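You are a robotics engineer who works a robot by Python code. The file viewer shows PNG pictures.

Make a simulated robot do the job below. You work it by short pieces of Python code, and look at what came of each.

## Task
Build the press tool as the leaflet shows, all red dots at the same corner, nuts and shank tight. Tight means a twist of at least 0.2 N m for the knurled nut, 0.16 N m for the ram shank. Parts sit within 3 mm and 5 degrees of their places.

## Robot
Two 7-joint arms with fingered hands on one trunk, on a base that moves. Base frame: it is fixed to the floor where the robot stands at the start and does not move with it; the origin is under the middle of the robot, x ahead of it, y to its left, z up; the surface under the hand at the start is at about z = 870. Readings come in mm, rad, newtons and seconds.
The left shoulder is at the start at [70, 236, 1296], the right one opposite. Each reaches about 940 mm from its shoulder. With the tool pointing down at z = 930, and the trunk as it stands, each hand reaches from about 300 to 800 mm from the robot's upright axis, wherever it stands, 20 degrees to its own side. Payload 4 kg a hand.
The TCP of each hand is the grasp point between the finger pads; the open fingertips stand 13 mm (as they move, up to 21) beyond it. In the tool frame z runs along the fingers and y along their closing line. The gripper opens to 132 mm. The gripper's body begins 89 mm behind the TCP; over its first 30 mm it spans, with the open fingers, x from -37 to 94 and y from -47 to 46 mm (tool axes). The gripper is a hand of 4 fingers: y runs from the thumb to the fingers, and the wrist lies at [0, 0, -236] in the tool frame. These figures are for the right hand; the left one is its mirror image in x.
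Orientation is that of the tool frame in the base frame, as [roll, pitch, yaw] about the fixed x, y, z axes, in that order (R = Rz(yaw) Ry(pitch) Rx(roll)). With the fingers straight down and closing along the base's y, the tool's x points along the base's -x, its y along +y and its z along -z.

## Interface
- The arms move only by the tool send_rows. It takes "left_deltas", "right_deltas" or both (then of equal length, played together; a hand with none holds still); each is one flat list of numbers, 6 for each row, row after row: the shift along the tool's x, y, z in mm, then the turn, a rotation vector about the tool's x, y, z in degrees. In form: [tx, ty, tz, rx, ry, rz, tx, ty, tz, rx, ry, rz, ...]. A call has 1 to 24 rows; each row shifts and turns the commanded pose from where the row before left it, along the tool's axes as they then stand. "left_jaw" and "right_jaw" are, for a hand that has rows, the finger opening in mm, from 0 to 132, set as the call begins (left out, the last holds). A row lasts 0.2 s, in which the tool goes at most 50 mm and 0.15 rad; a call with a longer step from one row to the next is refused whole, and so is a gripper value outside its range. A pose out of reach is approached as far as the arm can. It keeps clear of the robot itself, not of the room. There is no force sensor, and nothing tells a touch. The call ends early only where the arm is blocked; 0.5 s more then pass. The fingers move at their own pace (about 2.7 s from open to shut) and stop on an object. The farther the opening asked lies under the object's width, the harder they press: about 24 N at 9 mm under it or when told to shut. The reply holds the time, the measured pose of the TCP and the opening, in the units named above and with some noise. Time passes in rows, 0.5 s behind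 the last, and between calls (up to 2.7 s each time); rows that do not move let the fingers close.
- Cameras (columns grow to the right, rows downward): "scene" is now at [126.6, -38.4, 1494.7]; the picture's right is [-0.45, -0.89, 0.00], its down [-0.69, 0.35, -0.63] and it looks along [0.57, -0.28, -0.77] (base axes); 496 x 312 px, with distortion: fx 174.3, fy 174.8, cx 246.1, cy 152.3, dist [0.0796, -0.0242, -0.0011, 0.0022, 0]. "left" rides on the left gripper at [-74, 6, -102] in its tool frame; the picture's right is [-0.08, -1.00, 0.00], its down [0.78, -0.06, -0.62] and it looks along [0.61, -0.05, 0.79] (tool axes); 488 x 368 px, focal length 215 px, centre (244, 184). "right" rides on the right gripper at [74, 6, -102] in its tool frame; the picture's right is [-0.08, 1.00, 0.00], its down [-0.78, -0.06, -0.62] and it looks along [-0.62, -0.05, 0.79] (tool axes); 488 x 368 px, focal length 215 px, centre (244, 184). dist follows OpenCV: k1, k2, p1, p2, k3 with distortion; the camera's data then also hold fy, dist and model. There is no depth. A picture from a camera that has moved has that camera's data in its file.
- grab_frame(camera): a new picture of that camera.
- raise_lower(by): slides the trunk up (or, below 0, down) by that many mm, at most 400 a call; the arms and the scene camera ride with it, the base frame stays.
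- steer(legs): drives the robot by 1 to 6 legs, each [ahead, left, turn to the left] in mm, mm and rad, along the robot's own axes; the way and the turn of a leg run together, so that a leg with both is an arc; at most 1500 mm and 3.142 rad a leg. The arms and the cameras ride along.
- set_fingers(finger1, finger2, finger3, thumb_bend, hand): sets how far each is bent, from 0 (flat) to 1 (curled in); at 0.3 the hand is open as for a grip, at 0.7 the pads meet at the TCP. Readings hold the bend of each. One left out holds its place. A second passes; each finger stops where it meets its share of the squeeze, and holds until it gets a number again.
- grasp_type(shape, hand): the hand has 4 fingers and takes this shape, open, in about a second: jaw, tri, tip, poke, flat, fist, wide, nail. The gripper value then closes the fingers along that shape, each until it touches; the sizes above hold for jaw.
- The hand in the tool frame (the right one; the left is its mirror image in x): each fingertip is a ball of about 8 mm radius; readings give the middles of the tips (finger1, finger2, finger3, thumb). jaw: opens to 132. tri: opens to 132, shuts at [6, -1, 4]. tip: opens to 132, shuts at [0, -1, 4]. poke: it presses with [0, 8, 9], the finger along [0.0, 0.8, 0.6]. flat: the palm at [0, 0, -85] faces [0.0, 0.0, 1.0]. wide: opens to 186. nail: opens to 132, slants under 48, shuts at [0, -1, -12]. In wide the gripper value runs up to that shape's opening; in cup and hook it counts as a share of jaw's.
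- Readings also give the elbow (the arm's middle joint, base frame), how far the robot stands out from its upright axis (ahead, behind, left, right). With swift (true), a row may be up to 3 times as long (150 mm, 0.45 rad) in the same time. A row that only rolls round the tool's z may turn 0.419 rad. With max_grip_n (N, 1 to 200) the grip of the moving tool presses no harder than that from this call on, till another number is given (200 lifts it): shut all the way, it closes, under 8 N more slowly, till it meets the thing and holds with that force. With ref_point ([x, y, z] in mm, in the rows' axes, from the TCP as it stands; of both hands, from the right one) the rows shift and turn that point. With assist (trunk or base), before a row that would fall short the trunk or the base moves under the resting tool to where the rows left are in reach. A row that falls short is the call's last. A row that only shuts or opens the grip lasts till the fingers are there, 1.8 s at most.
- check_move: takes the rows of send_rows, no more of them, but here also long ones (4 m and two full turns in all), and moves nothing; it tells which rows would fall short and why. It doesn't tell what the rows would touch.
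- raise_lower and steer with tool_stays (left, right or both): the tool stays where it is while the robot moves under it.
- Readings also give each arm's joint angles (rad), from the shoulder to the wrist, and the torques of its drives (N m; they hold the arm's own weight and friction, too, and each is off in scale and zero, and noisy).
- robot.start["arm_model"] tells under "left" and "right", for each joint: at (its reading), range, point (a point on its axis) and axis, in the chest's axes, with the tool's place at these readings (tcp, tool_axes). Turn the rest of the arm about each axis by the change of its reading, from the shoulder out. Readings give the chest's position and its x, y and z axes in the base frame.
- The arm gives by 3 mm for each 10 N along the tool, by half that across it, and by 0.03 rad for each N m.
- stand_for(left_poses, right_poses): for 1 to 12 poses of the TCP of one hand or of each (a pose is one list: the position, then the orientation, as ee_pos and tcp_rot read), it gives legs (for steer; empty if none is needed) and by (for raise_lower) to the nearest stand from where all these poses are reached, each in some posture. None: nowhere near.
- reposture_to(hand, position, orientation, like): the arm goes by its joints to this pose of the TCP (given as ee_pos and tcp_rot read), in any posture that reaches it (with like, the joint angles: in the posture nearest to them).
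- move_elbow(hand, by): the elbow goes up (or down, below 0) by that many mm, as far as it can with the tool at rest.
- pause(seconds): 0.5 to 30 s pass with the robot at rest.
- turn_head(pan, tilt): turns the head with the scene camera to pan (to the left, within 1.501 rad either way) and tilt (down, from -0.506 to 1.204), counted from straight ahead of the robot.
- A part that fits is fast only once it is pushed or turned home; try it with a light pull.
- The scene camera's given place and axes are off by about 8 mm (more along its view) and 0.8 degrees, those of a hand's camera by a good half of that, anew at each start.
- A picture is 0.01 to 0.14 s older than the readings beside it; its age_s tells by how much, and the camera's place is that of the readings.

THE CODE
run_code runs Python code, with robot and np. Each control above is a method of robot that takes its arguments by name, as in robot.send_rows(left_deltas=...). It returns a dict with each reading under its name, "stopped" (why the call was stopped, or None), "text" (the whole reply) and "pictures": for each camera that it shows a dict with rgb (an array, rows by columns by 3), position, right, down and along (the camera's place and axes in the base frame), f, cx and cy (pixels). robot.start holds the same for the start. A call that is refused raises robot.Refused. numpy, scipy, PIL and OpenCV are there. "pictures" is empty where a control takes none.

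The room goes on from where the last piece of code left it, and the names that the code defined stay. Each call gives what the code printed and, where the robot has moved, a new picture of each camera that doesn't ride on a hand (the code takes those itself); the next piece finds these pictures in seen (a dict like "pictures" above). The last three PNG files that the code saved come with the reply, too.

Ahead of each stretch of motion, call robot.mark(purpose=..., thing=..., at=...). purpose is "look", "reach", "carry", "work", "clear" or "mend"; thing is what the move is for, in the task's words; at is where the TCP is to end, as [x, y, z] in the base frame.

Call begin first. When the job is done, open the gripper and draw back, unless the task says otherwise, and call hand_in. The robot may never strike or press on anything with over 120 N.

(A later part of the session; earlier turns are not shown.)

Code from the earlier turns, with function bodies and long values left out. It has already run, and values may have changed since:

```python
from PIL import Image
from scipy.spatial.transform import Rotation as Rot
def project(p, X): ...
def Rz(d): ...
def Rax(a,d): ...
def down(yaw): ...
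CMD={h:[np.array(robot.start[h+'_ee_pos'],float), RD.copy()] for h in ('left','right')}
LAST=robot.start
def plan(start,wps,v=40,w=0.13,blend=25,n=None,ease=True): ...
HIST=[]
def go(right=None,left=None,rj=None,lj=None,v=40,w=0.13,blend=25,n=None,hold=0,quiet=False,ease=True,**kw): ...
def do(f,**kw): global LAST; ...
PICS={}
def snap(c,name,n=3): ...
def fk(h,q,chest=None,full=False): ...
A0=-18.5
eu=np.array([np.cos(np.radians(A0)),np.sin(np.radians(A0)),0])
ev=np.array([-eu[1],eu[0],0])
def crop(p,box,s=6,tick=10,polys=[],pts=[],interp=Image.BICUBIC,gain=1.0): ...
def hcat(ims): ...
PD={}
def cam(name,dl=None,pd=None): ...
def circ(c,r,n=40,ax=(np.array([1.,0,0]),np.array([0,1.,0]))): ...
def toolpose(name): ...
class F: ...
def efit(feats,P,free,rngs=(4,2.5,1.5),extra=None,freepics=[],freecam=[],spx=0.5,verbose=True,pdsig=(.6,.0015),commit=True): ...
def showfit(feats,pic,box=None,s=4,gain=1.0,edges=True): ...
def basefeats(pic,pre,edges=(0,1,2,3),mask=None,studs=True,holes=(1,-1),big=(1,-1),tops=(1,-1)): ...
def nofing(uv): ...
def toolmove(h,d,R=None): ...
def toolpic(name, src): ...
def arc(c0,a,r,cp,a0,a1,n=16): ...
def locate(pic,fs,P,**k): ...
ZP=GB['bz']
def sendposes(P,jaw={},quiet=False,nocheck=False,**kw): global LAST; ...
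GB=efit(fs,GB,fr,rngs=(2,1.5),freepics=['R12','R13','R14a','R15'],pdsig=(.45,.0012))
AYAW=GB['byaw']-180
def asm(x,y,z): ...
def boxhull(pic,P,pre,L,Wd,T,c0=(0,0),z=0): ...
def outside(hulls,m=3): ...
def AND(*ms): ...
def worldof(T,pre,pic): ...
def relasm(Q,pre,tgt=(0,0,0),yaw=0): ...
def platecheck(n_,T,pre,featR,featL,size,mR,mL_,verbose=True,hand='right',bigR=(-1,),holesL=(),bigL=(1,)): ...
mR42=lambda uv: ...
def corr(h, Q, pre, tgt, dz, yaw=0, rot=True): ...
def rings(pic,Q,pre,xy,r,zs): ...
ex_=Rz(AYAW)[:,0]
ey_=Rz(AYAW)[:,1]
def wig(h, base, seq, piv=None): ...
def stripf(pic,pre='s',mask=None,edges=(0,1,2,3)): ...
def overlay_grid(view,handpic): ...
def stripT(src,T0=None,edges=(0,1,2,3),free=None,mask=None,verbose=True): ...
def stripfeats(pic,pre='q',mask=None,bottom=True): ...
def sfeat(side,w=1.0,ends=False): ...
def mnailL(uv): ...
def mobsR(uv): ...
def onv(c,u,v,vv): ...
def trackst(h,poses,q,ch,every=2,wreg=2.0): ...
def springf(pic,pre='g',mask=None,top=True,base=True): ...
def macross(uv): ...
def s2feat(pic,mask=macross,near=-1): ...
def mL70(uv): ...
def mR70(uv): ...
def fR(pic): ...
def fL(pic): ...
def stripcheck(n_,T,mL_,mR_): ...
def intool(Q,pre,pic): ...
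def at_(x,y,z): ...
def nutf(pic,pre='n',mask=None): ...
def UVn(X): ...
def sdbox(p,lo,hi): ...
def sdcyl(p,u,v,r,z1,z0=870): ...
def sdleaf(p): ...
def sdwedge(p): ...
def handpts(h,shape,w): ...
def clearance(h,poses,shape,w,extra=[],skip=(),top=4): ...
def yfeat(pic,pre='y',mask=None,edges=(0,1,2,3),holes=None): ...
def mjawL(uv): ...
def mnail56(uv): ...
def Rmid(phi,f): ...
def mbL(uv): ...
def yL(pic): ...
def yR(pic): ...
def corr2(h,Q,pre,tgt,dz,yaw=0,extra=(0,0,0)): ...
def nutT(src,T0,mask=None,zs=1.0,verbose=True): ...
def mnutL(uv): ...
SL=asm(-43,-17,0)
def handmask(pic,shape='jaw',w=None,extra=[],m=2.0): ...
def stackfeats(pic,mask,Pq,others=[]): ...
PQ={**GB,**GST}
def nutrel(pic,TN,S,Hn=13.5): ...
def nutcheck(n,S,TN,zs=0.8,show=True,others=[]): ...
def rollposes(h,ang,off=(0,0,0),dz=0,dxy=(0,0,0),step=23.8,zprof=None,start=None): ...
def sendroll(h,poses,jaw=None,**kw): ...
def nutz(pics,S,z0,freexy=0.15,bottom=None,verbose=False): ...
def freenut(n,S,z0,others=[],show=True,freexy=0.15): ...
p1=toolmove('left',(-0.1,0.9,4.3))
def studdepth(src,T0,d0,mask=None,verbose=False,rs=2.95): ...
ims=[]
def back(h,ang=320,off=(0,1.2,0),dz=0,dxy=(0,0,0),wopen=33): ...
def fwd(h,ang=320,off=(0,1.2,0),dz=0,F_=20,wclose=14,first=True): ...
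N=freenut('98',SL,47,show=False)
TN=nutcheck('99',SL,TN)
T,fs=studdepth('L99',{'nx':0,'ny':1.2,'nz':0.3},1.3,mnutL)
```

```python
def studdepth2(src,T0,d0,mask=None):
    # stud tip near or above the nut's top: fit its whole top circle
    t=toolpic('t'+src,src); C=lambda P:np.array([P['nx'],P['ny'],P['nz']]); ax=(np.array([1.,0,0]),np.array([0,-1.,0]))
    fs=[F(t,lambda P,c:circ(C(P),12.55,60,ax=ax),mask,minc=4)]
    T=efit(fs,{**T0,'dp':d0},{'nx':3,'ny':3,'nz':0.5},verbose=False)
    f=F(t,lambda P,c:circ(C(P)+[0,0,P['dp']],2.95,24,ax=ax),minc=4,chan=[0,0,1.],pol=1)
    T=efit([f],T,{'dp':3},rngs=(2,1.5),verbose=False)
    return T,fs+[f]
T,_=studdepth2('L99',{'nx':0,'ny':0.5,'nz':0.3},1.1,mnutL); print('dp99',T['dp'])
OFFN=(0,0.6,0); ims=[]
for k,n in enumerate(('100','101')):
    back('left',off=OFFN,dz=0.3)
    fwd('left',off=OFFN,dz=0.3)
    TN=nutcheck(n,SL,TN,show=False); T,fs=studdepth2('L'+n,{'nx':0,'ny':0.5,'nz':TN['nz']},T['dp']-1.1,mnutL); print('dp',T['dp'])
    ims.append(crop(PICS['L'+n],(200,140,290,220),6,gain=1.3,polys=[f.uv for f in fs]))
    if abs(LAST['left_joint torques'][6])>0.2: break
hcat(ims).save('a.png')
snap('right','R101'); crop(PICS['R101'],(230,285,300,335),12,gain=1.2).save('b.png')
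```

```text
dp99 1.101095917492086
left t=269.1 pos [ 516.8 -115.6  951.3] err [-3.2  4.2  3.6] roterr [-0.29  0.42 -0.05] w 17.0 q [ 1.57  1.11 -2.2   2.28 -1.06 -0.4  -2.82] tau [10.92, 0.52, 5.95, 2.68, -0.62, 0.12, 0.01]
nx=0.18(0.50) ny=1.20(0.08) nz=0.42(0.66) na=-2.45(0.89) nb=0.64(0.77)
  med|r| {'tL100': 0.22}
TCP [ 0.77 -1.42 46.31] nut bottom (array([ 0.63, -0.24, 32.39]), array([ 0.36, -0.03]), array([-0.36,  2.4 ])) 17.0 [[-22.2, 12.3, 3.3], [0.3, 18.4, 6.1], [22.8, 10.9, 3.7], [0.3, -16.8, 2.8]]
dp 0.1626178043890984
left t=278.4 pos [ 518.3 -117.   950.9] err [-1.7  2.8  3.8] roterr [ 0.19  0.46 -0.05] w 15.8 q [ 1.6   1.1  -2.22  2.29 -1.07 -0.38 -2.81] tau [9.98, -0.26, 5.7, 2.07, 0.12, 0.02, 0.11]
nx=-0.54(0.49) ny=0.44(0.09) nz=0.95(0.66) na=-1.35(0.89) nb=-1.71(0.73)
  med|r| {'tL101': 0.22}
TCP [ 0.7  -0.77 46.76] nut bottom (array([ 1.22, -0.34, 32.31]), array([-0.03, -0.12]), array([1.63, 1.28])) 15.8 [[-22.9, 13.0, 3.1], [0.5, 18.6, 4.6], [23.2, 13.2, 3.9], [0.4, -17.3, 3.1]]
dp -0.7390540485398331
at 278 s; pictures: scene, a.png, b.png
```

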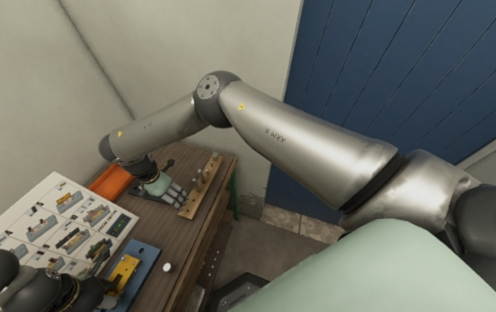

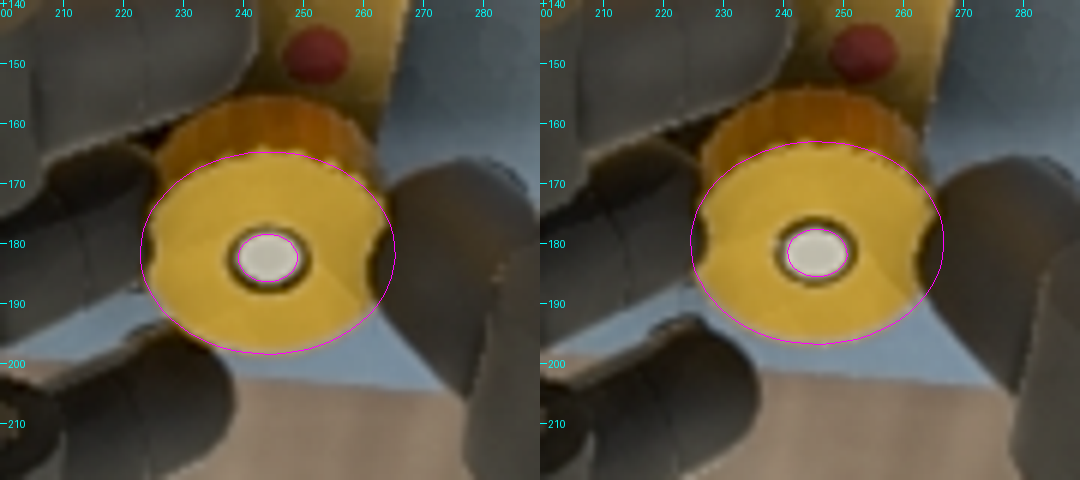

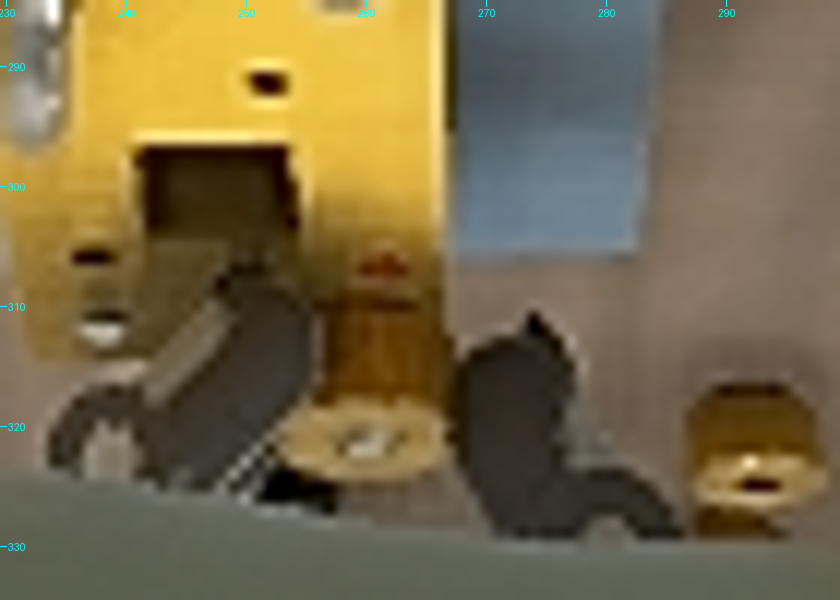

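```python
back('left',off=OFFN,dz=-0.6,dxy=-ex_*0.5+ey_*0.2)
N=freenut('102',SL,44.5,show=True); print('tau7 open',LAST['left_joint torques'][6])
fwd('left',ang=170,off=OFFN,dz=0.0,F_=24,wclose=12)
snap('left','L103'); print(LAST['left_fingertips'])
crop(PICS['L103'],(200,140,290,220),6,gain=1.3).save('b.png')
```

```text
TCP [-0.32  0.29 46.7 ] nut top [ 0.01 -0.08 44.15] in tool [-0.49 -0.1   2.54] 31.8
tau7 open 0.03
left t=286.1 pos [ 521.  -117.1  950.6] err [-0.4  2.9  2.9] roterr [-0.12  0.51 -0.04] w 16.0 q [ 1.48  1.14 -2.07  2.28 -1.12 -0.4  -0.22] tau [9.22, 1.47, 5.79, 4.1, -0.26, 0.26, 0.0]
[[-22.9, 11.0, 3.1], [0.2, 19.6, 6.1], [23.4, 10.1, 3.3], [-0.3, -17.2, 2.9]]
at 286 s; pictures: scene, a.png, b.png
```

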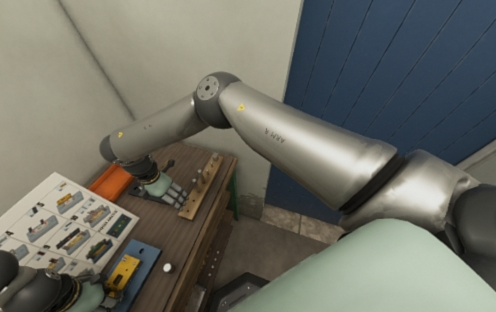

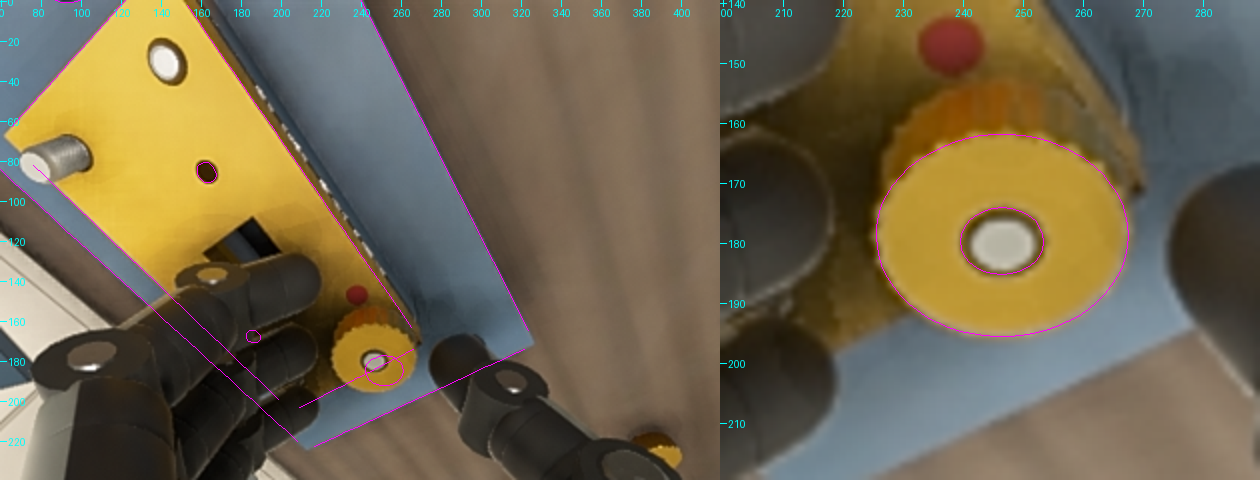

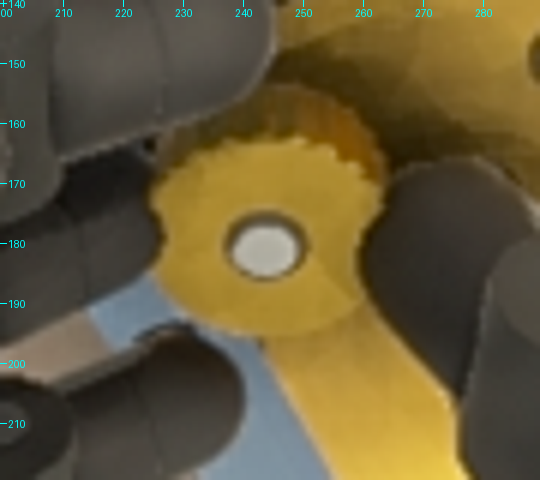

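```python
sendroll('left',rollposes('left',150,off=OFFN,dz=0.3))
TN=nutcheck('104',SL,TN,show=True); T,fs=studdepth2('L104',{'nx':0,'ny':0.5,'nz':TN['nz']},-1.8,mnutL); print('dp',T['dp'])
snap('right','R104'); crop(PICS['R104'],(230,285,300,335),12,gain=1.2).save('b.png')
```

```text
left t=288.1 pos [ 518.5 -116.8  952.1] err [-1.9  2.6  4.7] roterr [-0.05  0.23 -0.16] w 14.7 q [ 1.57  1.1  -2.2   2.28 -1.06 -0.39 -2.82] tau [10.26, 1.68, 4.46, 1.98, -1.25, -0.02, -0.01]
nx=-0.70(0.50) ny=1.58(0.09) nz=1.39(0.68) na=-2.99(0.97) nb=-2.83(0.74)
  med|r| {'tL104': 0.22}
TCP [ 0.79 -1.63 47.63] nut bottom (array([ 1.49, -0.02, 32.74]), array([0.22, 0.03]), array([2.95, 3.11])) 14.7 [[-22.9, 11.0, 3.1], [0.2, 19.6, 6.1], [23.4, 10.1, 3.3], [-0.3, -17.2, 2.9]]
dp -1.3444405115279061
at 288 s; pictures: scene, a.png, b.png
```

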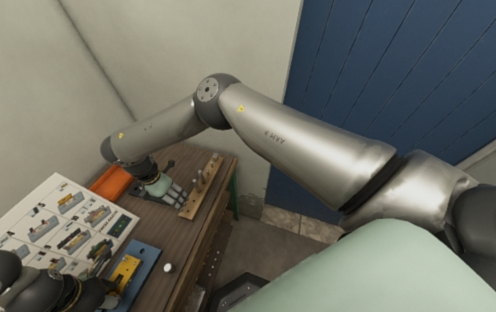

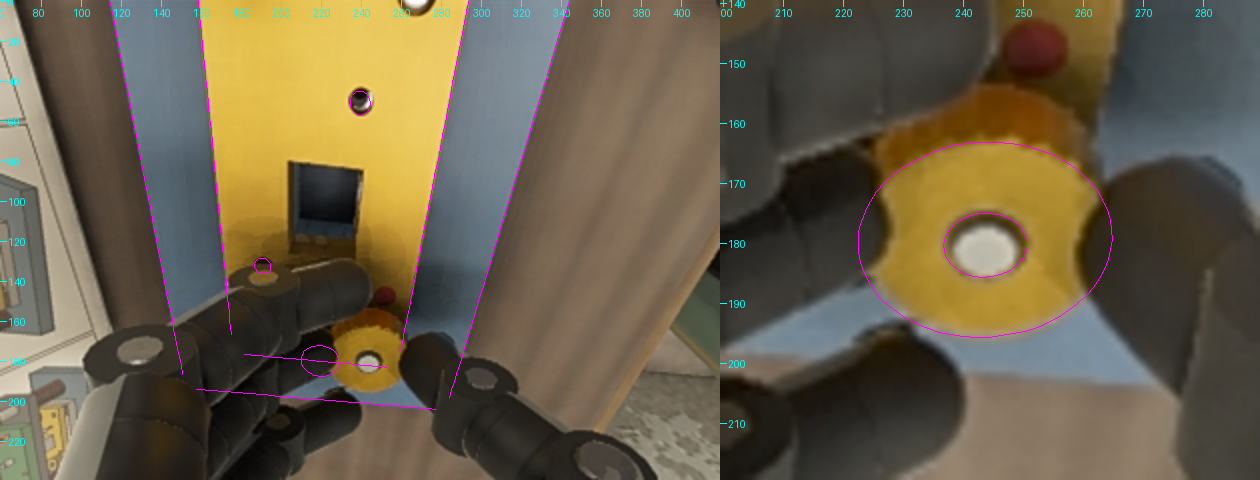

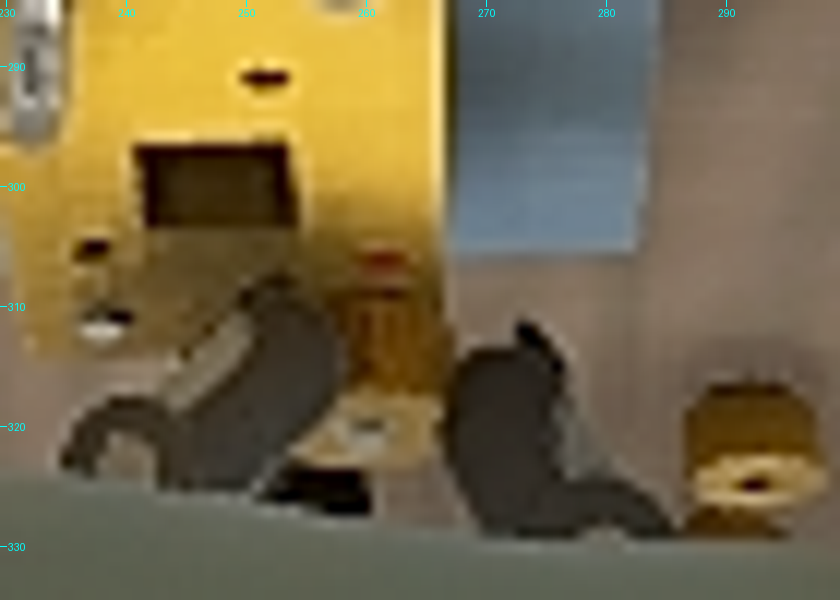

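```python
zc=CMD['left'][0][2]
ps=rollposes('left',-292,off=OFFN,dz=1.0,zprof=lambda x:-2.0*min(1,4*x) if x<0.85 else -2.0+(x-0.85)/0.15*(2.0+zc-946.2))
sendroll('left',[tuple(CMD['left'])]+ps+[ps[-1]],jaw=33)
N=freenut('105',SL,43,show=True)
fwd('left',ang=100,off=OFFN,dz=0.0,F_=24,wclose=12)
snap('left','L106'); print(LAST['left_fingertips'])
crop(PICS['L106'],(200,140,290,220),6,gain=1.3).save('b.png')
```

```text
left t=292.6 pos [ 520.2 -115.6  949.1] err [-0.7  3.3  2.9] roterr [0.14 0.13 0.  ] w 33.2 q [ 1.38  1.16 -1.96  2.27 -1.16 -0.42  2.25] tau [10.2, 2.75, 6.36, 3.56, 0.16, -0.11, 0.06]
TCP [-1.72  0.8  45.29] nut top [-0.33 -0.17 43.76] in tool [-1.45  0.87  1.53] 33.2
left t=295.1 pos [ 520.8 -114.   950.3] err [-0.8  5.6  4.1] roterr [-0.15  0.33  0.36] w 15.2 q [ 1.44  1.15 -2.04  2.27 -1.13 -0.41  0.51] tau [11.86, -0.49, 7.97, 3.35, 1.26, -0.41, -0.05]
[[-23.4, 11.4, 2.3], [-0.3, 19.9, 6.3], [22.9, 9.5, 4.0], [0.6, -16.3, 3.3]]
at 295 s; pictures: scene, a.png, b.png
```

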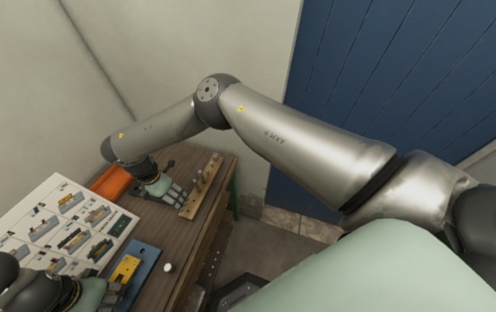

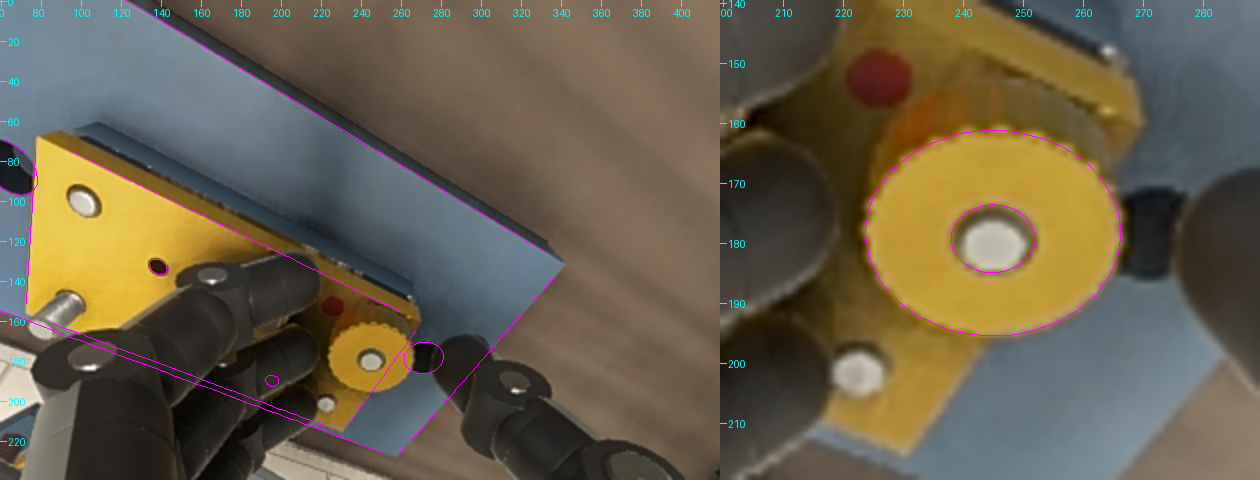

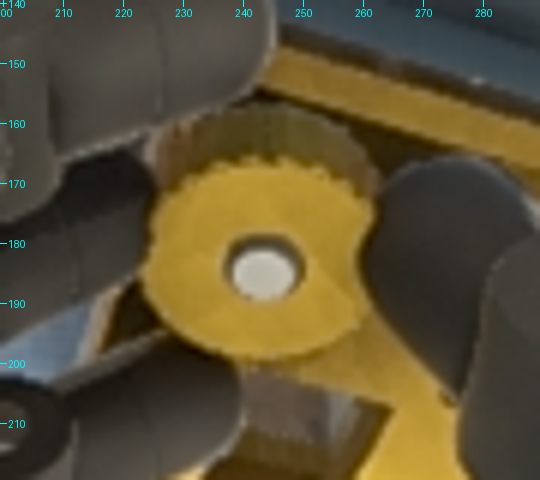

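```python
def studdepth3(src,T0,d0):
    # protrusion from the stud's top circle against the hole's near rim
    t=toolpic('t'+src,src); C=lambda P:np.array([P['nx'],P['ny'],P['nz']]); ax=(np.array([1.,0,0]),np.array([0,-1.,0]))
    fs=[F(t,lambda P,c:circ(C(P),12.55,60,ax=ax),lambda uv:abs(uv[:,0]-245)<15,minc=4),F(t,lambda P,c:arc(C(P),np.array([0,0,-1.]),4.15,c,-90,90,20),minc=4,chan=[1,1,-1.])]
    T=efit(fs,{**T0,'dp':d0},{'nx':3,'ny':3,'nz':0.3},verbose=False)
    f=F(t,lambda P,c:circ(C(P)+[0,0,P['dp']],2.95,24,ax=ax),minc=4,chan=[0,0,1.],pol=1)
    T=efit([f],T,{'dp':3},rngs=(2,1.5),verbose=False)
    return T,fs+[f]
for p,x,z in (('L100',0.2,0.4),('L101',-0.5,1),('L102',-0.5,2.5),('L103',-0.5,1.5),('L104',-0.7,1.4),('L105',-1.4,1.5),('L106',1,0.5)):
    T,fs=studdepth3(p,{'nx':x,'ny':1,'nz':z},-1); print(p,'dp %.2f'%T['dp'],'x %.1f y %.1f'%(T['nx'],T['ny']))
sendroll('left',rollposes('left',95,off=OFFN,dz=0.0))
snap('left','L107'); T,fs=studdepth3('L107',{'nx':0,'ny':1.5,'nz':1},-2); print('dp',T['dp'],LAST['left_fingertips'])
crop(PICS['L107'],(200,140,290,220),6,gain=1.3).save('b.png')
```

```text
L100 dp 0.08 x 0.1 y 1.2
L101 dp -0.64 x -0.4 y 0.5
L102 dp -0.74 x -0.7 y -0.1
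L103 dp -1.22 x -0.7 y 1.5
L104 dp -1.16 x -0.6 y 1.6
L105 dp -1.23 x -1.5 y 0.8
L106 dp -1.53 x 1.2 y 1.6
left t=296.7 pos [ 522.5 -117.5  949.8] err [1.6 2.6 3.6] roterr [-0.17 -0.09 -0.22] w 15.8 q [ 1.53  1.13 -2.13  2.28 -1.11 -0.39 -1.14] tau [7.8, 0.28, 4.95, 5.08, 0.07, 1.3, -0.09]
dp -1.2757832395855702 [[-23.8, 9.8, 2.8], [-1.0, 18.8, 5.9], [22.7, 9.1, 2.7], [0.6, -16.3, 3.3]]
at 297 s; pictures: scene, b.png
```

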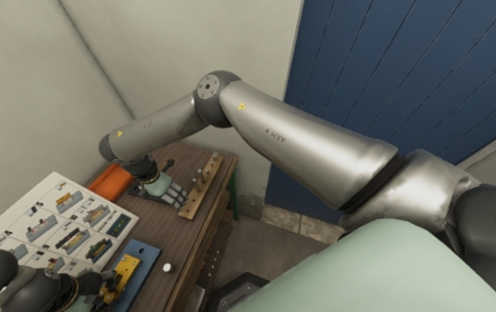

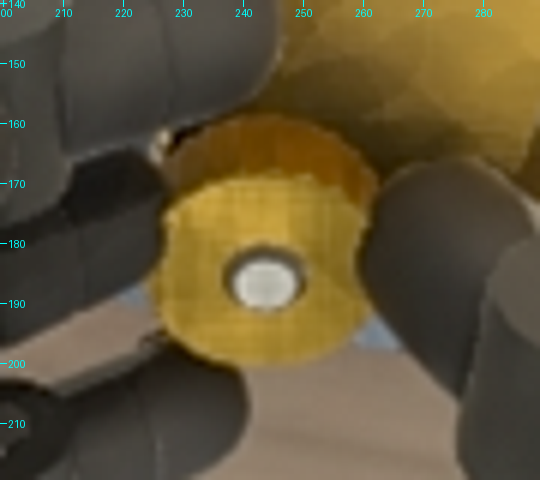

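```python
for i in range(3):
    r=do(robot.pause,seconds=0.5); print(r['time_s'],r['left_joint torques'],r['left_joint angles'][6],r['left_fingertips'][1],r['left_fingertips'][3])
base7=[(h['time_s'],h['left_joint torques'][6]) for h in HIST if 'left_joint torques' in h and 129<h['time_s']<284]
a=np.array(base7); print('free j7 torque mean %.3f sd %.3f n %d'%(a[:,1].mean(),a[:,1].std(),len(a)))
```

```text
297.2 [7.91, 0.92, 4.29, 5.04, 0.11, 1.22, -0.01] -1.136 [0.5, 17.9, 5.7] [0.6, -16.3, 3.3]
297.7 [8.05, 0.35, 5.07, 5.58, 0.16, 1.25, 0.01] -1.136 [0.5, 17.9, 5.7] [0.6, -16.3, 3.3]
298.2 [8.11, 0.0, 4.09, 5.73, 0.13, 1.36, -0.05] -1.136 [0.5, 17.9, 5.7] [0.6, -16.3, 3.3]
free j7 torque mean 0.063 sd 0.047 n 73
at 298 s; pictures: scene
```

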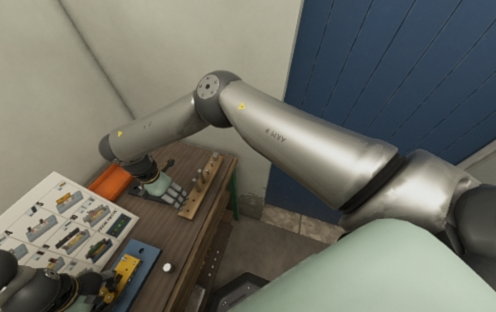

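```python
def snug(h,steps,off,dz=0,start=None,**kw):
    c,C=CMD[h] if start is None else start; off=np.array(off,float); cen=c+C@off; out=[]; n=len(steps)
    for i,a_ in enumerate(np.cumsum(steps)):
        R=C@Rz(a_); out.append((cen-[0,0,dz*(i+1)/n]-R@off,R))
    return sendposes({h:out},{},**kw)
r=snug('left',[2,2,2,2],(1.0,1.2,0)); print(r['left_fingertips'])
r=do(robot.pause,seconds=0.5); print(r['time_s'],r['left_joint torques'],r['left_joint angles'][6],r['left_fingertips'][1],r['left_fingertips'][3])
snap('left','L108'); hcat([crop(PICS[p],(200,140,290,220),6,gain=1.3) for p in('L107','L108')]).save('b.png')
```

```text
left t=299.3 pos [ 523.3 -119.5  949.6] err [2.6 0.7 3.4] roterr [-0.21 -0.17  0.28] w 15.6 q [ 1.53  1.13 -2.13  2.28 -1.11 -0.39 -1.27] tau [7.56, 0.71, 3.95, 7.21, 0.04, 1.59, -0.05]
[[-23.5, 11.5, 2.8], [0.5, 17.9, 5.7], [23.1, 10.4, 3.9], [0.6, -16.3, 3.3]]
299.8 [7.42, 0.22, 4.0, 6.23, -0.02, 1.66, -0.06] -1.269 [0.5, 17.9, 5.7] [0.6, -16.3, 3.3]
at 300 s; pictures: scene, b.png
```

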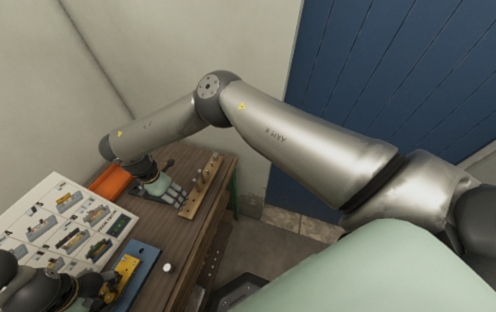

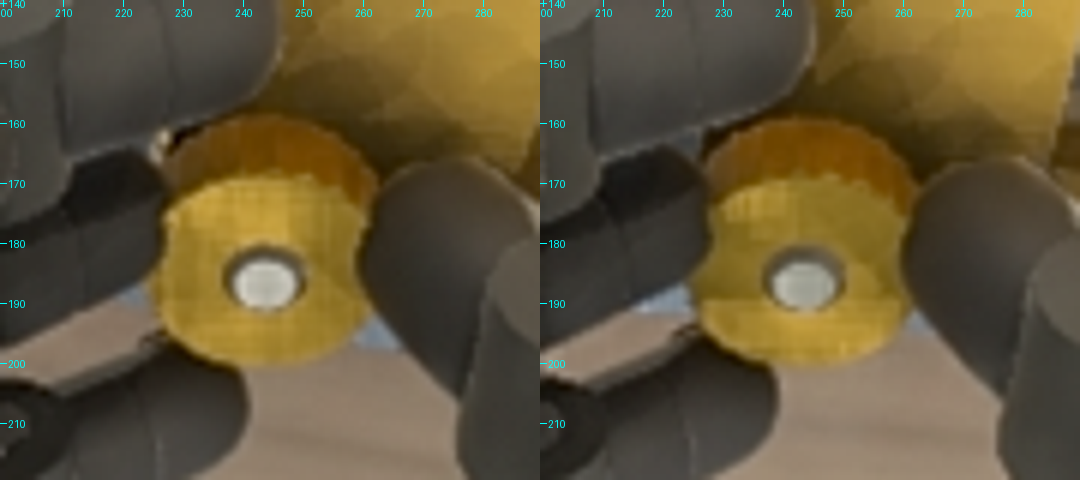

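```python
from scipy.ndimage import map_coordinates
def unwrap(src,T,a0=-75,a1=75,step=0.5):
    t=toolpic('t'+src,src); c=cam(t); C=np.array([T['nx'],T['ny'],T['nz']]); an=np.radians(np.arange(a0,a1,step)); rows=[]
    im=PICS[src]['rgb'].astype(float)
    prof=[(r,0) for r in np.arange(9,12.55,0.125)]+[(12.55,z) for z in np.arange(0,9,0.2)]
    for r,z in prof:
        X=C+np.stack([-r*np.cos(an),r*np.sin(an),z+0*an],1); uv=project(c,X)
        rows.append(np.stack([map_coordinates(im[...,k],[uv[:,1],uv[:,0]],order=3) for k in range(3)],1))
    return np.clip(np.array(rows),0,255)
U=[]
for p in ('L105','L106','L107','L108'):
    T,_=studdepth3(p,{'nx':-1.5 if p=='L105' else 2,'ny':1.5,'nz':1.3},-1.2); print(p,T); U.append(unwrap(p,T))
im=Image.fromarray(np.vstack([np.vstack([u,255*np.ones((2,u.shape[1],3))]) for u in U]).astype(np.uint8)); im=im.resize((im.width*4,im.height*3),Image.BICUBIC); im.save('a.png')
for u in U:
    s_=u[22:34,60:240,:2].mean((0,2)); s_=s_-np.convolve(np.pad(s_,20,'edge'),np.ones(41)/41,'valid')
    an=np.radians(np.arange(-45,45,0.5)); amp=[np.sum(s_*np.exp(-1j*k*an)) for k in (20,24,28,30,32,36)]; print(np.round(np.abs(amp)),np.round(np.degrees(np.angle(amp))/np.array((20,24,28,30,32,36)),1))
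```

```text
L105 {'nx': np.float64(-1.6422758137511406), 'ny': np.float64(0.8135996199912945), 'nz': np.float64(1.3467135776292714), 'dp': np.float64(-1.23280943438574)}
L106 {'nx': np.float64(1.844820888234476), 'ny': np.float64(1.5629590129923745), 'nz': np.float64(1.4269260811536268), 'dp': np.float64(-1.4928845817285183)}
L107 {'nx': np.float64(3.3736892441720863), 'ny': np.float64(1.351678393756893), 'nz': np.float64(1.5631440567900567), 'dp': np.float64(-1.279124506340704)}
L108 {'nx': np.float64(3.2897682091337437), 'ny': np.float64(1.3762054266555035), 'nz': np.float64(1.5260496070193648), 'dp': np.float64(-1.4569581210722433)}
[ 202. 1651.  228.  438.  217.  187.] [-3.7 -1.3 -2.6 -5.3 -4.4  0.3]
[ 252. 1557.  372.   92.  149.   61.] [-8.9  5.7  6.1 -2.8  2.7  3.5]
[140. 612.  53. 253. 206.  50.] [-6.2 -0.8  2.7  4.5  3.7  0.4]
[211. 628. 281.  87. 111.  65.] [ 3.2 -7.3 -5.3 -4.8  5.5 -1.4]
at 300 s; pictures: a.png
```

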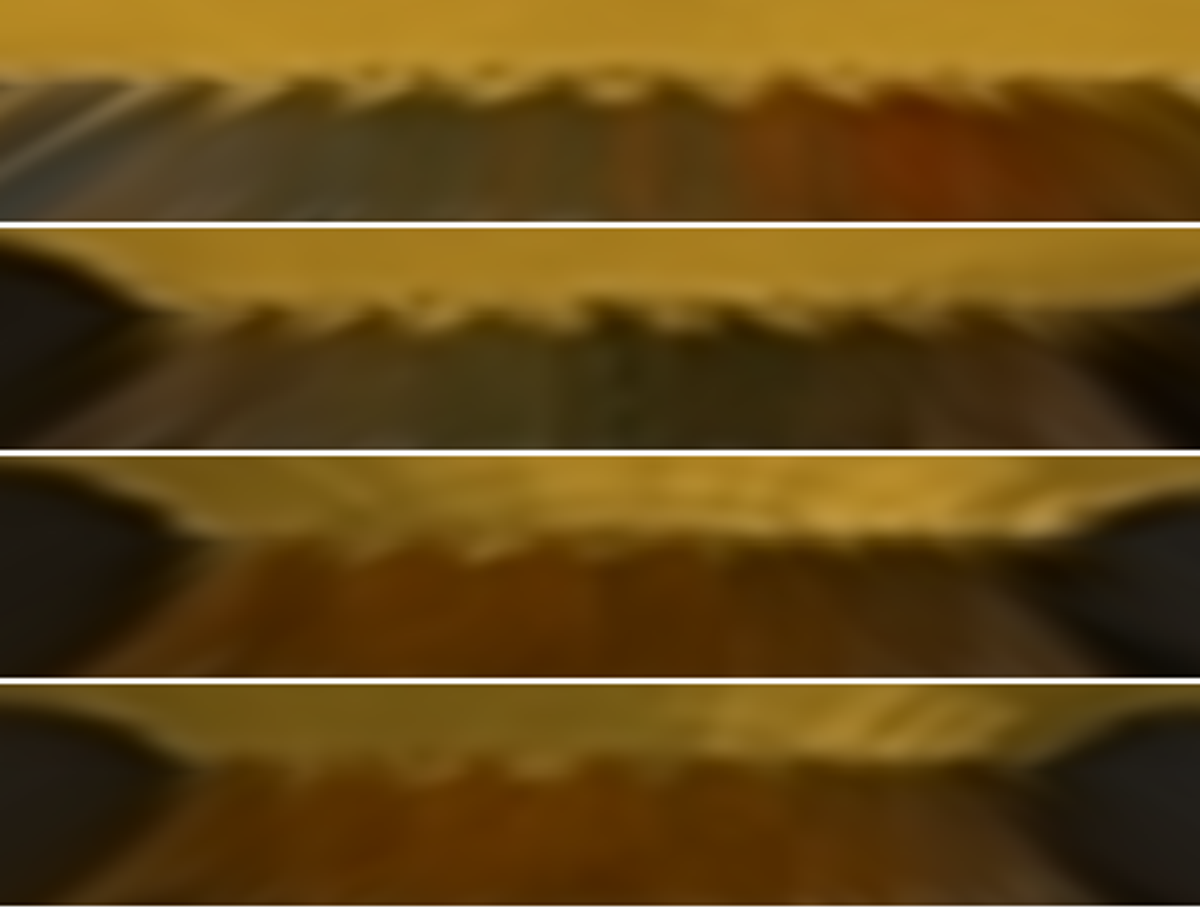

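```python
for p in ('L94','L95','L96','L97','L98','L99','L100','L101','L102','L103','L104','L105','L106','L107','L108'):
    if p not in PD:
        mk=handmask(p,extra=[[0,1,3,16],[0,1,10,16]]); fs=stackfeats(p,mk,PQ); locate(p,fs,PQ,rngs=(4,2.5,1.5),verbose=False)
    P,R=toolpose(p); c,C=PICS[p]['cmd']; rd=PICS[p]['read']
    Pf,Rf=fk('left',np.array(rd['left_joint angles']),(np.array(rd['chest position']),np.array(rd['chest axes']).T))
    print(p,'cam yaw lag %.2f'%np.degrees(Rot.from_matrix(R@C.T).as_rotvec()[2]),'fk %.2f'%np.degrees(Rot.from_matrix(Rf@C.T).as_rotvec()[2]),'tau7',rd['left_joint torques'][6],'pos err',(P-c).round(1),'j7',rd['left_joint angles'][6])
def wrench(h,r):
    q=np.array(r[h+'_joint angles']); P,Q_,pts,axs=fk(h,q,(np.array(r['chest position']),np.array(r['chest axes']).T),True)
    return np.vstack([np.cross(axs,P-pts).T/1000,axs.T])
for r in HIST:
    if 'right_joint torques' in r and 18<r['time_s']<46: J=wrench('right',r); print(r['time_s'],r['right_gripper_width'],np.round(r['right_ee_pos']),r['right_joint torques'],'Jz',J[2].round(2))
```

```text
L94 cam yaw lag 0.27 fk 0.26 tau7 0.06 pos err [-0.4  2.7  2.2] j7 2.777
L95 cam yaw lag -0.01 fk 0.09 tau7 0.09 pos err [-0.4  3.6  1.8] j7 -2.801
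L96 cam yaw lag -0.02 fk 0.06 tau7 0.07 pos err [-1.1  3.5  2.2] j7 2.768
L97 cam yaw lag -0.34 fk -0.31 tau7 0.09 pos err [-1.   3.9  1.7] j7 -2.819
L98 cam yaw lag 0.09 fk 0.24 tau7 0.04 pos err [-0.5  3.8  1.5] j7 2.749
L99 cam yaw lag -0.27 fk -0.18 tau7 0.03 pos err [-0.7  3.3  2.2] j7 -2.822
L100 cam yaw lag -0.04 fk 0.01 tau7 0.01 pos err [-1.5  3.2  2.4] j7 -2.822
L101 cam yaw lag -0.15 fk -0.14 tau7 0.11 pos err [-0.8  3.1  3.4] j7 -2.813
L102 cam yaw lag 0.28 fk 0.35 tau7 0.03 pos err [-0.1  3.   2.8] j7 2.752
L103 cam yaw lag 0.12 fk -0.04 tau7 0.0 pos err [-0.6  2.4  2. ] j7 -0.222
L104 cam yaw lag -0.08 fk -0.09 tau7 -0.01 pos err [-2.   2.8  4. ] j7 -2.819
L105 cam yaw lag -0.02 fk -0.08 tau7 0.06 pos err [0.6 4.  2.8] j7 2.25
L106 cam yaw lag 0.43 fk 0.37 tau7 -0.05 pos err [0.3 5.2 2.6] j7 0.508
L107 cam yaw lag -0.18 fk -0.21 tau7 -0.09 pos err [2.3 2.2 2.4] j7 -1.136
L108 cam yaw lag 0.18 fk 0.06 tau7 -0.06 pos err [2.6 1.9 2.8] j7 -1.269
18.9 132.1 [ 584. -647.  901.] [14.63, -1.46, 5.69, -3.28, 0.05, -0.06, -0.02] Jz [ 0.45 -0.03  0.13 -0.16  0.    0.    0.  ]
20.1 117.7 [ 584. -647.  902.] [14.9, -1.56, 5.87, -3.2, 0.09, -0.06, 0.01] Jz [ 0.45 -0.03  0.13 -0.16  0.   -0.    0.  ]
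21.4 115.6 [ 583. -650.  911.] [30.5, -5.88, 14.49, -10.17, 0.09, 0.09, 0.01] Jz [ 0.44 -0.05  0.14 -0.15 -0.    0.   -0.  ]
23.0 115.6 [ 585. -650.  928.] [29.78, -8.16, 14.83, -9.43, -0.03, 0.08, -0.02] Jz [ 0.44 -0.07  0.15 -0.14 -0.    0.   -0.  ]
24.6 114.8 [ 585. -649.  904.] [17.15, -5.46, 8.63, -3.28, 0.28, 0.77, 0.03] Jz [ 0.45 -0.03  0.13 -0.15  0.    0.    0.  ]
26.6 131.4 [ 583. -648.  897.] [14.65, -0.84, 6.35, -3.16, 0.07, -0.05, 0.06] Jz [ 0.44 -0.02  0.13 -0.15  0.   -0.    0.  ]
27.6 119.0 [ 583. -650.  900.] [14.67, -2.01, 5.5, -2.68, -0.19, 0.24, 0.04] Jz [ 0.44 -0.02  0.13 -0.16  0.   -0.    0.  ]
32.9 116.6 [ 522. -161.  926.] [28.68, -0.22, 25.57, -0.34, -0.3, 0.06, -0.04] Jz [ 0.38  0.01  0.27 -0.02 -0.    0.   -0.  ]
34.4 116.1 [ 523. -165.  902.] [18.39, -3.71, 16.7, -0.77, 1.53, -0.79, -0.01] Jz [ 0.38  0.01  0.27 -0.01  0.    0.   -0.  ]
36.4 132.3 [ 521. -164.  904.] [15.31, -1.08, 10.69, 0.42, -0.04, 0.05, 0.0] Jz [ 0.38  0.01  0.27 -0.01  0.    0.   -0.  ]
37.6 132.3 [ 510. -197.  989.] [13.82, -3.66, 10.42, -0.99, -0.09, 0.01, -0.02] Jz [ 0.37  0.01  0.27 -0.05  0.    0.    0.  ]
42.3 132.3 [ 390. -339.  989.] [13.81, -3.71, 10.5, -0.47, -0.06, -0.01, -0.02] Jz [ 0.37  0.01  0.27 -0.05  0.    0.    0.  ]
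44.8 132.3 [ 390. -339.  989.] [14.95, -0.6, 10.33, 1.11, -0.1, 0.06, 0.03] Jz [0.37 0.   0.26 0.01 0.   0.   0.  ]
45.7 132.3 [ 390. -339.  989.] [14.69, -1.13, 10.17, 1.03, 0.01, 0.02, -0.02] Jz [0.37 0.   0.26 0.01 0.   0.   0.  ]
at 300 s; pictures: none, as the robot has not moved
```

```python
robot.mark(purpose='mend',thing='knurled nut',at=[float(x) for x in SL+[0,0,44]])
OFFL=np.array([-0.7,3.4,2.0])
c0,C0=CMD['left']
sendposes({'left':[(c0,C0),(c0+[0,0,8],C0),(c0+[0,0,14],C0)]},{'left':36},max_grip_n=200,quiet=True)
do(robot.grasp_type,shape='tip',hand='left')
phi0=np.degrees(np.arctan2(-C0[:,0]@ev,-C0[:,0]@eu)); print('phi',phi0)
R1=down(A0+155); tp=SL+[0,0,50]-OFFL-R1@[0,-1,0]
ps=rollposes('left',-(155-phi0),off=(0,0,0)); n_=len(ps); c1=CMD['left'][0]
ps=[(c1+(tp-c1)*(i+1)/n_*[1,1,0]+[0,0,(tp-c1)[2]*max(0,(i+1)/n_*2-1)],R) for i,(p,R) in enumerate(ps)]+[(tp,R1)]*3
sendroll('left',ps,jaw=33)
def handmask2(pic,extra=[[0,1,3,14],[0,1,10,14]]): return handmask(pic,PICS[pic]['read'][PICS[pic]['hand']+'_shape'],extra=extra)
def freenut(n,S,z0,others=[],show=True,freexy=0.15):
    snap('left','L'+n); pic='L'+n
    fs=stackfeats(pic,handmask2(pic),PQ,others); locate(pic,fs,PQ,rngs=(4,2.5,1.5),verbose=False)
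    N={'nx':S[0],'ny':S[1],'nz':S[2]+z0,'nR':12.55,'nr':4.15}
    fn=nutf(pic); N=efit(fn[:1],N,{'nx':freexy,'ny':freexy,'nz':3},verbose=False)
    P,R=toolpose(pic); o=np.array([N['nx'],N['ny'],N['nz']])
    print('TCP',Rz(AYAW).T@(P-S),'nut top',Rz(AYAW).T@(o-S),'in tool',R.T@(o-P),LAST['left_gripper_width'],LAST['left_fingertips'])
    if show: hcat([showfit(fs,pic,box=(60,0,420,240),s=2,edges=False),crop(PICS[pic],(200,140,290,220),6,gain=1.3,polys=[fn[0].uv])]).save('a.png')
    return R.T@(o-P)
nt=freenut('109',SL,44)
```

```text
phi 0.9999999999999643
refused: row 5 steps farther than a row can; nothing moved
left t=305.4 pos [ 519.4 -117.4  955.2] err [-0.8  3.   3.4] roterr [0.05 0.11 0.18] w 34.3 q [ 1.46  1.15 -2.02  2.3  -1.17 -0.39  1.43] tau [10.5, 1.85, 6.3, 2.79, 0.15, -0.02, -0.02]
TCP [ 1.5   0.49 51.47] nut top [ 0.06 -0.1  43.52] in tool [-1.14 -1.06  7.94] 34.3 [[-23.7, 100.7, -11.0], [-0.1, 24.4, 5.4], [22.8, 103.3, -13.3], [-0.3, -26.7, 4.3]]
at 305 s; pictures: scene, a.png
```

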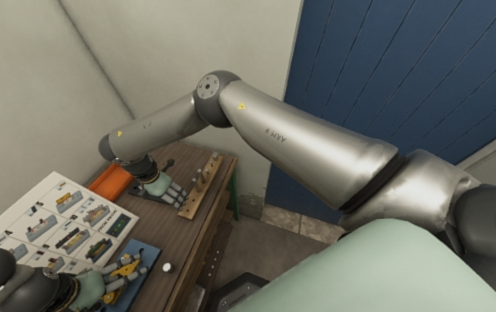

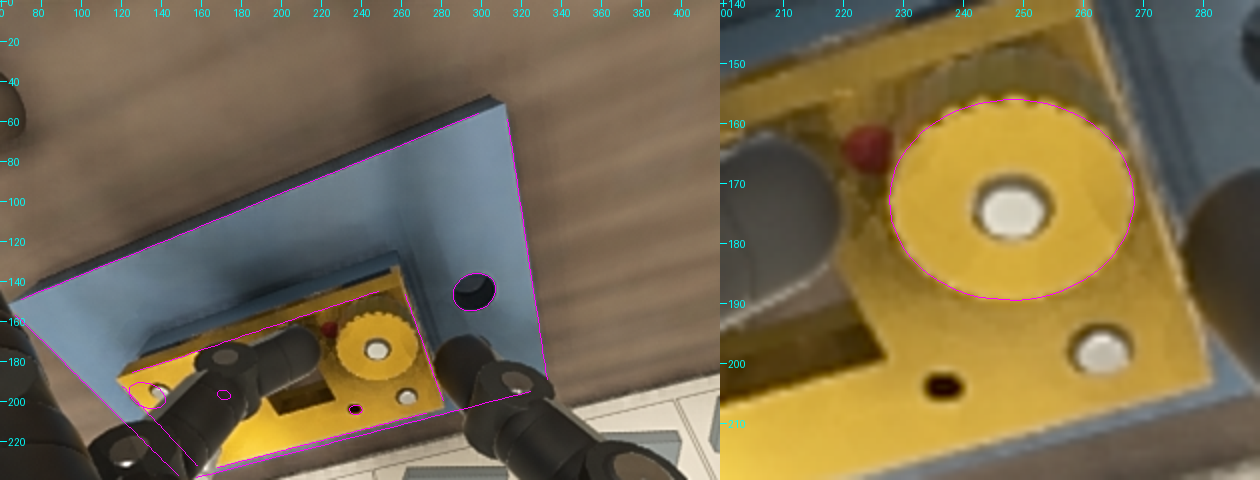

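```python
robot.mark(purpose='work',thing='knurled nut',at=[float(x) for x in SL+[0,0,43]])
c0,C0=CMD['left']; C1=C0@Rax(np.array([1.,0,0]),-3)
c1=c0+C0@[-1.25,-0.06,8.3]-(C1@[0,0,5]-C0@[0,0,5])
go(left=[(c1,C1)],n=3,quiet=True)
sendposes({'left':[(c1,C1)]},{'left':0},max_grip_n=200)
snap('left','L110'); print(LAST['left_fingertips'])
def snugv(h,steps,off,**kw):
    # turn clockwise about the vertical through the point off (tool frame)
    c,C=CMD[h]; off=np.array(off,float); cen=c+C@off; out=[]
    for a_ in np.cumsum(steps):
        R=Rz(-a_)@C; out.append((cen-R@off,R))
    return sendposes({h:out},{},**kw)
r=snugv('left',[4,4,4,3,3,2],(0,-1,5)); print(r['left_fingertips'])
snap('left','L111'); hcat([crop(PICS[p],(200,140,290,220),6,gain=1.3) for p in('L110','L111')]).save('b.png')
def phase(p,T0):
    T,_=studdepth3(p,T0,-1.2); u=unwrap(p,T)
    s_=u[22:34,60:240,:2].mean((0,2)); s_=s_-np.convolve(np.pad(s_,20,'edge'),np.ones(41)/41,'valid')
    an=np.radians(np.arange(-45,45,0.5)); a_=np.sum(s_*np.exp(-1j*24*an)); print(p,'x %.1f y %.1f dp %.2f phase %.1f amp %.0f'%(T['nx'],T['ny'],T['dp'],np.degrees(np.angle(a_))/24,abs(a_)))
for p in('L110','L111'): phase(p,{'nx':0,'ny':-1,'nz':-0.3})
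```

```text
left t=307.8 pos [ 518.1 -115.   946.6] err [-1.4  4.3  3.2] roterr [0.03 0.05 0.13] w 18.1 q [ 1.43  1.2  -2.02  2.29 -1.08 -0.4   1.34] tau [9.72, 2.34, 6.62, 3.34, 0.09, -0.08, -0.02]
[[-22.6, 93.4, -5.3], [0.8, 14.7, 4.2], [22.1, 90.9, -2.8], [0.6, -17.4, 3.4]]
left t=309.5 pos [ 514.2 -104.5  944.1] err [-5.1 14.6  0.7] roterr [ 0.84  0.37 -0.27] w 12.0 q [ 1.42  1.2  -2.03  2.28 -1.09 -0.38  0.98] tau [19.72, 0.81, 14.64, -3.5, 2.95, -4.05, 0.03]
[[-22.8, 78.4, 3.3], [-0.4, 4.2, -0.1], [23.3, 87.7, -0.2], [-0.2, -7.0, -1.1]]
L110 x 1.2 y -0.9 dp -1.54 phase -3.4 amp 2078
L111 x 0.5 y -0.9 dp -1.20 phase 2.2 amp 330
at 310 s; pictures: scene, b.png
```

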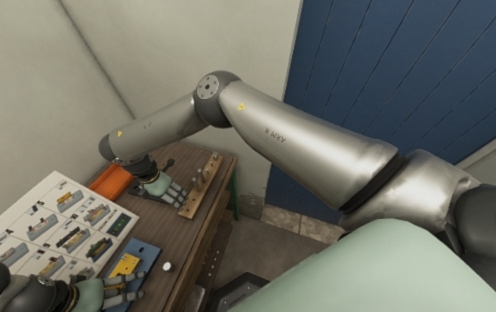

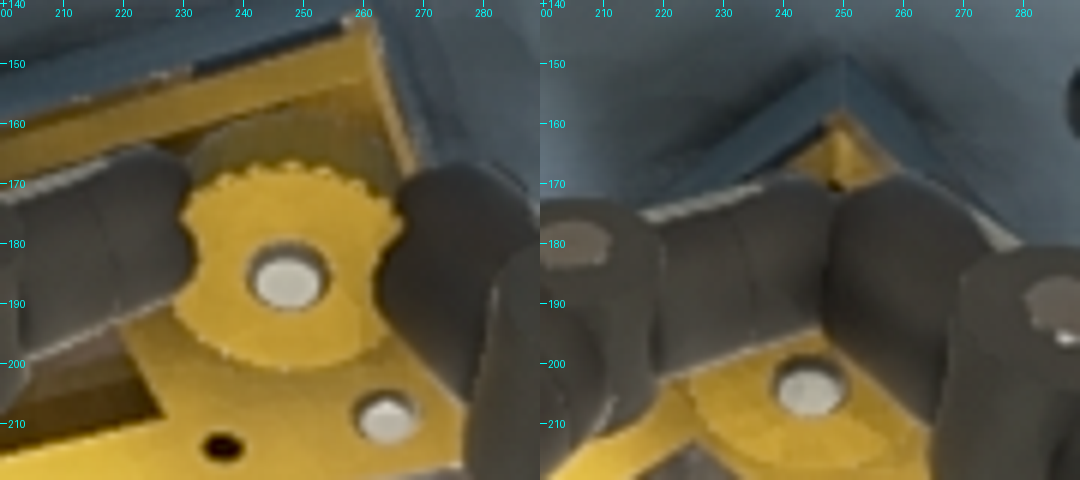

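```python
robot.mark(purpose='mend',thing='knurled nut',at=[float(x) for x in SL+[0,0,58]])
c0,C0=CMD['left']
sendposes({'left':[(c0,C0),(c0+[0,0,8],C0),(c0+[0,0,15],C0)]},{'left':36})
snap('left','L112'); snap('right','R112')
fs=basefeats('R112','b',mask=AND(nofing,lambda uv:uv[:,1]<300),holes=(),big=(-1,),studs=False)
PD['R112']=PD['R95'].copy()
Gx=efit(fs,GB,{'bx':3,'by':3,'byaw':2}); print('base shift',Gx['bx']-GB['bx'],Gx['by']-GB['by'],Gx['byaw']-GB['byaw'])
fs=stackfeats('L112',handmask2('L112'),PQ); locate('L112',fs,PQ,rngs=(4,2.5,1.5))
phase('L109',{'nx':-1.2,'ny':-1,'nz':7.7}); phase('L112',{'nx':0,'ny':-2,'nz':15})
showfit(fs,'L112',box=(60,0,420,260),s=3,edges=False).save('a.png')
```

```text
left t=311.3 pos [ 518.7 -115.5  961.8] err [-0.6  3.6  3.4] roterr [-0.11  0.09  0.07] w 35.4 q [ 1.46  1.22 -2.    2.31 -1.13 -0.35  1.01] tau [9.36, 0.77, 6.26, 2.76, 0.24, 0.08, 0.07]
bx=522.75(0.19) by=-162.69(0.21) byaw=71.46(0.17)
  med|r| {'R112': 0.16}
base shift 0.0958311557074012 -0.2470493679303729 -0.05451819985691486

  L112 [-0.73 -0.79  0.32] [-0.06 -0.    0.05]
  med|r| {'L112': 0.1}
L109 x -1.3 y -1.1 dp -1.25 phase -4.2 amp 2588
L112 x 2.1 y -1.5 dp -1.37 phase -6.4 amp 2114
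at 311 s; pictures: scene, a.png
```

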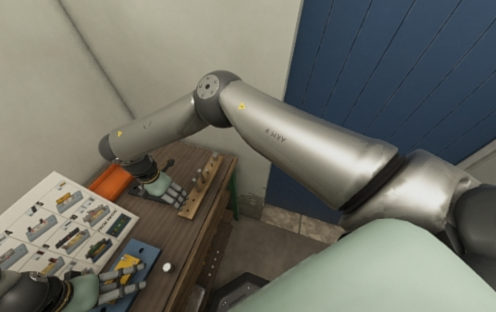

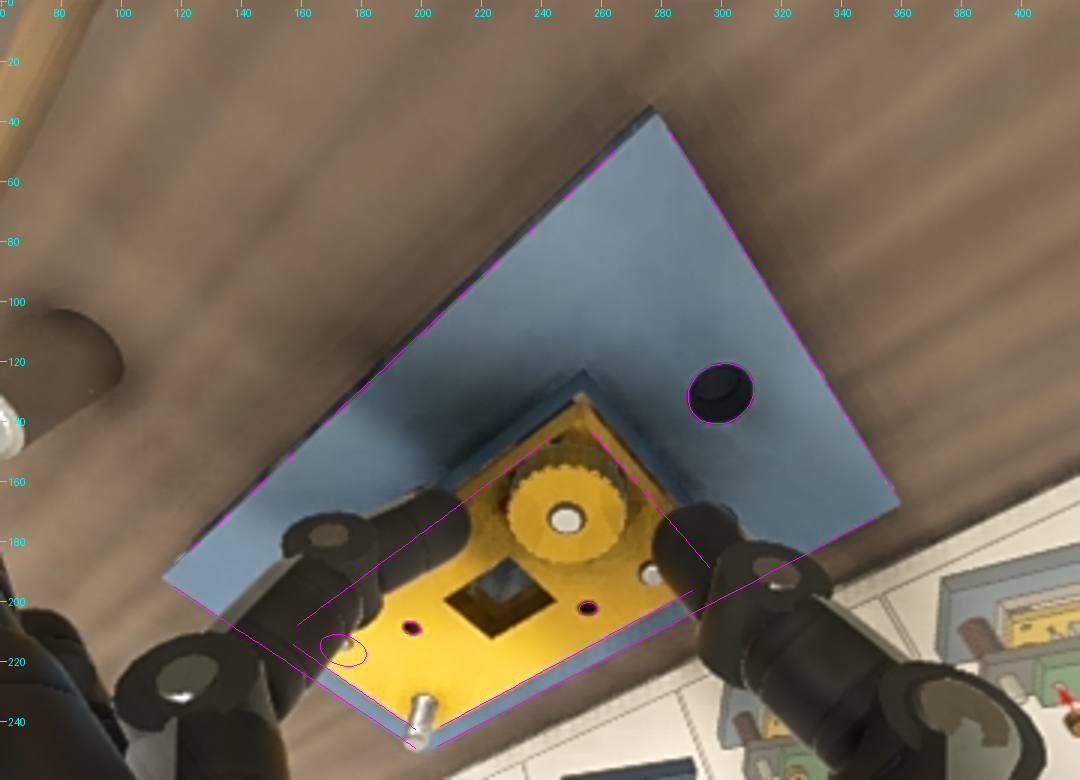

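```python
r=do(robot.grasp_type,shape='tri',hand='left'); print(r['left_fingertips'],r['left_bend'])
c0,C0=CMD['left']; P,R=toolpose('L112')
phi=135; C1=down(A0+phi)@Rax(np.array([1.,0,0]),-2)
OFFL=(P-c0); print(OFFL)
c1=SL+[0,0,52]-OFFL-C1@[-8,-1,0]
go(left=[(c1,C1)],n=9,lj=32)
nt=freenut('113',SL,44)
```

```text
[[-23.0, 74.5, 4.9], [0.6, 72.1, 6.4], [23.4, 102.0, -12.6], [-0.3, -71.2, 4.7]] [0.29, 0.31, 0.01, 0.32]
[-0.49  3.67  2.52]
left t=314.5 pos [ 522.8 -123.6  957.4] err [-0.5  3.9  4.1] roterr [0.11 0.16 0.07] w 35.2 q [ 1.48  1.17 -2.03  2.27 -1.13 -0.35  1.03] tau [10.25, 1.49, 6.62, 3.26, 0.18, -0.05, 0.09]
TCP [ 6.41  4.9  52.5 ] nut top [-0.01  0.02 43.29] in tool [-7.98 -1.42  9.17] 35.2 [[-23.6, 20.9, 4.1], [0.3, 20.5, 3.8], [23.0, 101.4, -10.8], [-0.1, -29.0, 2.4]]
at 314 s; pictures: scene, a.png
```

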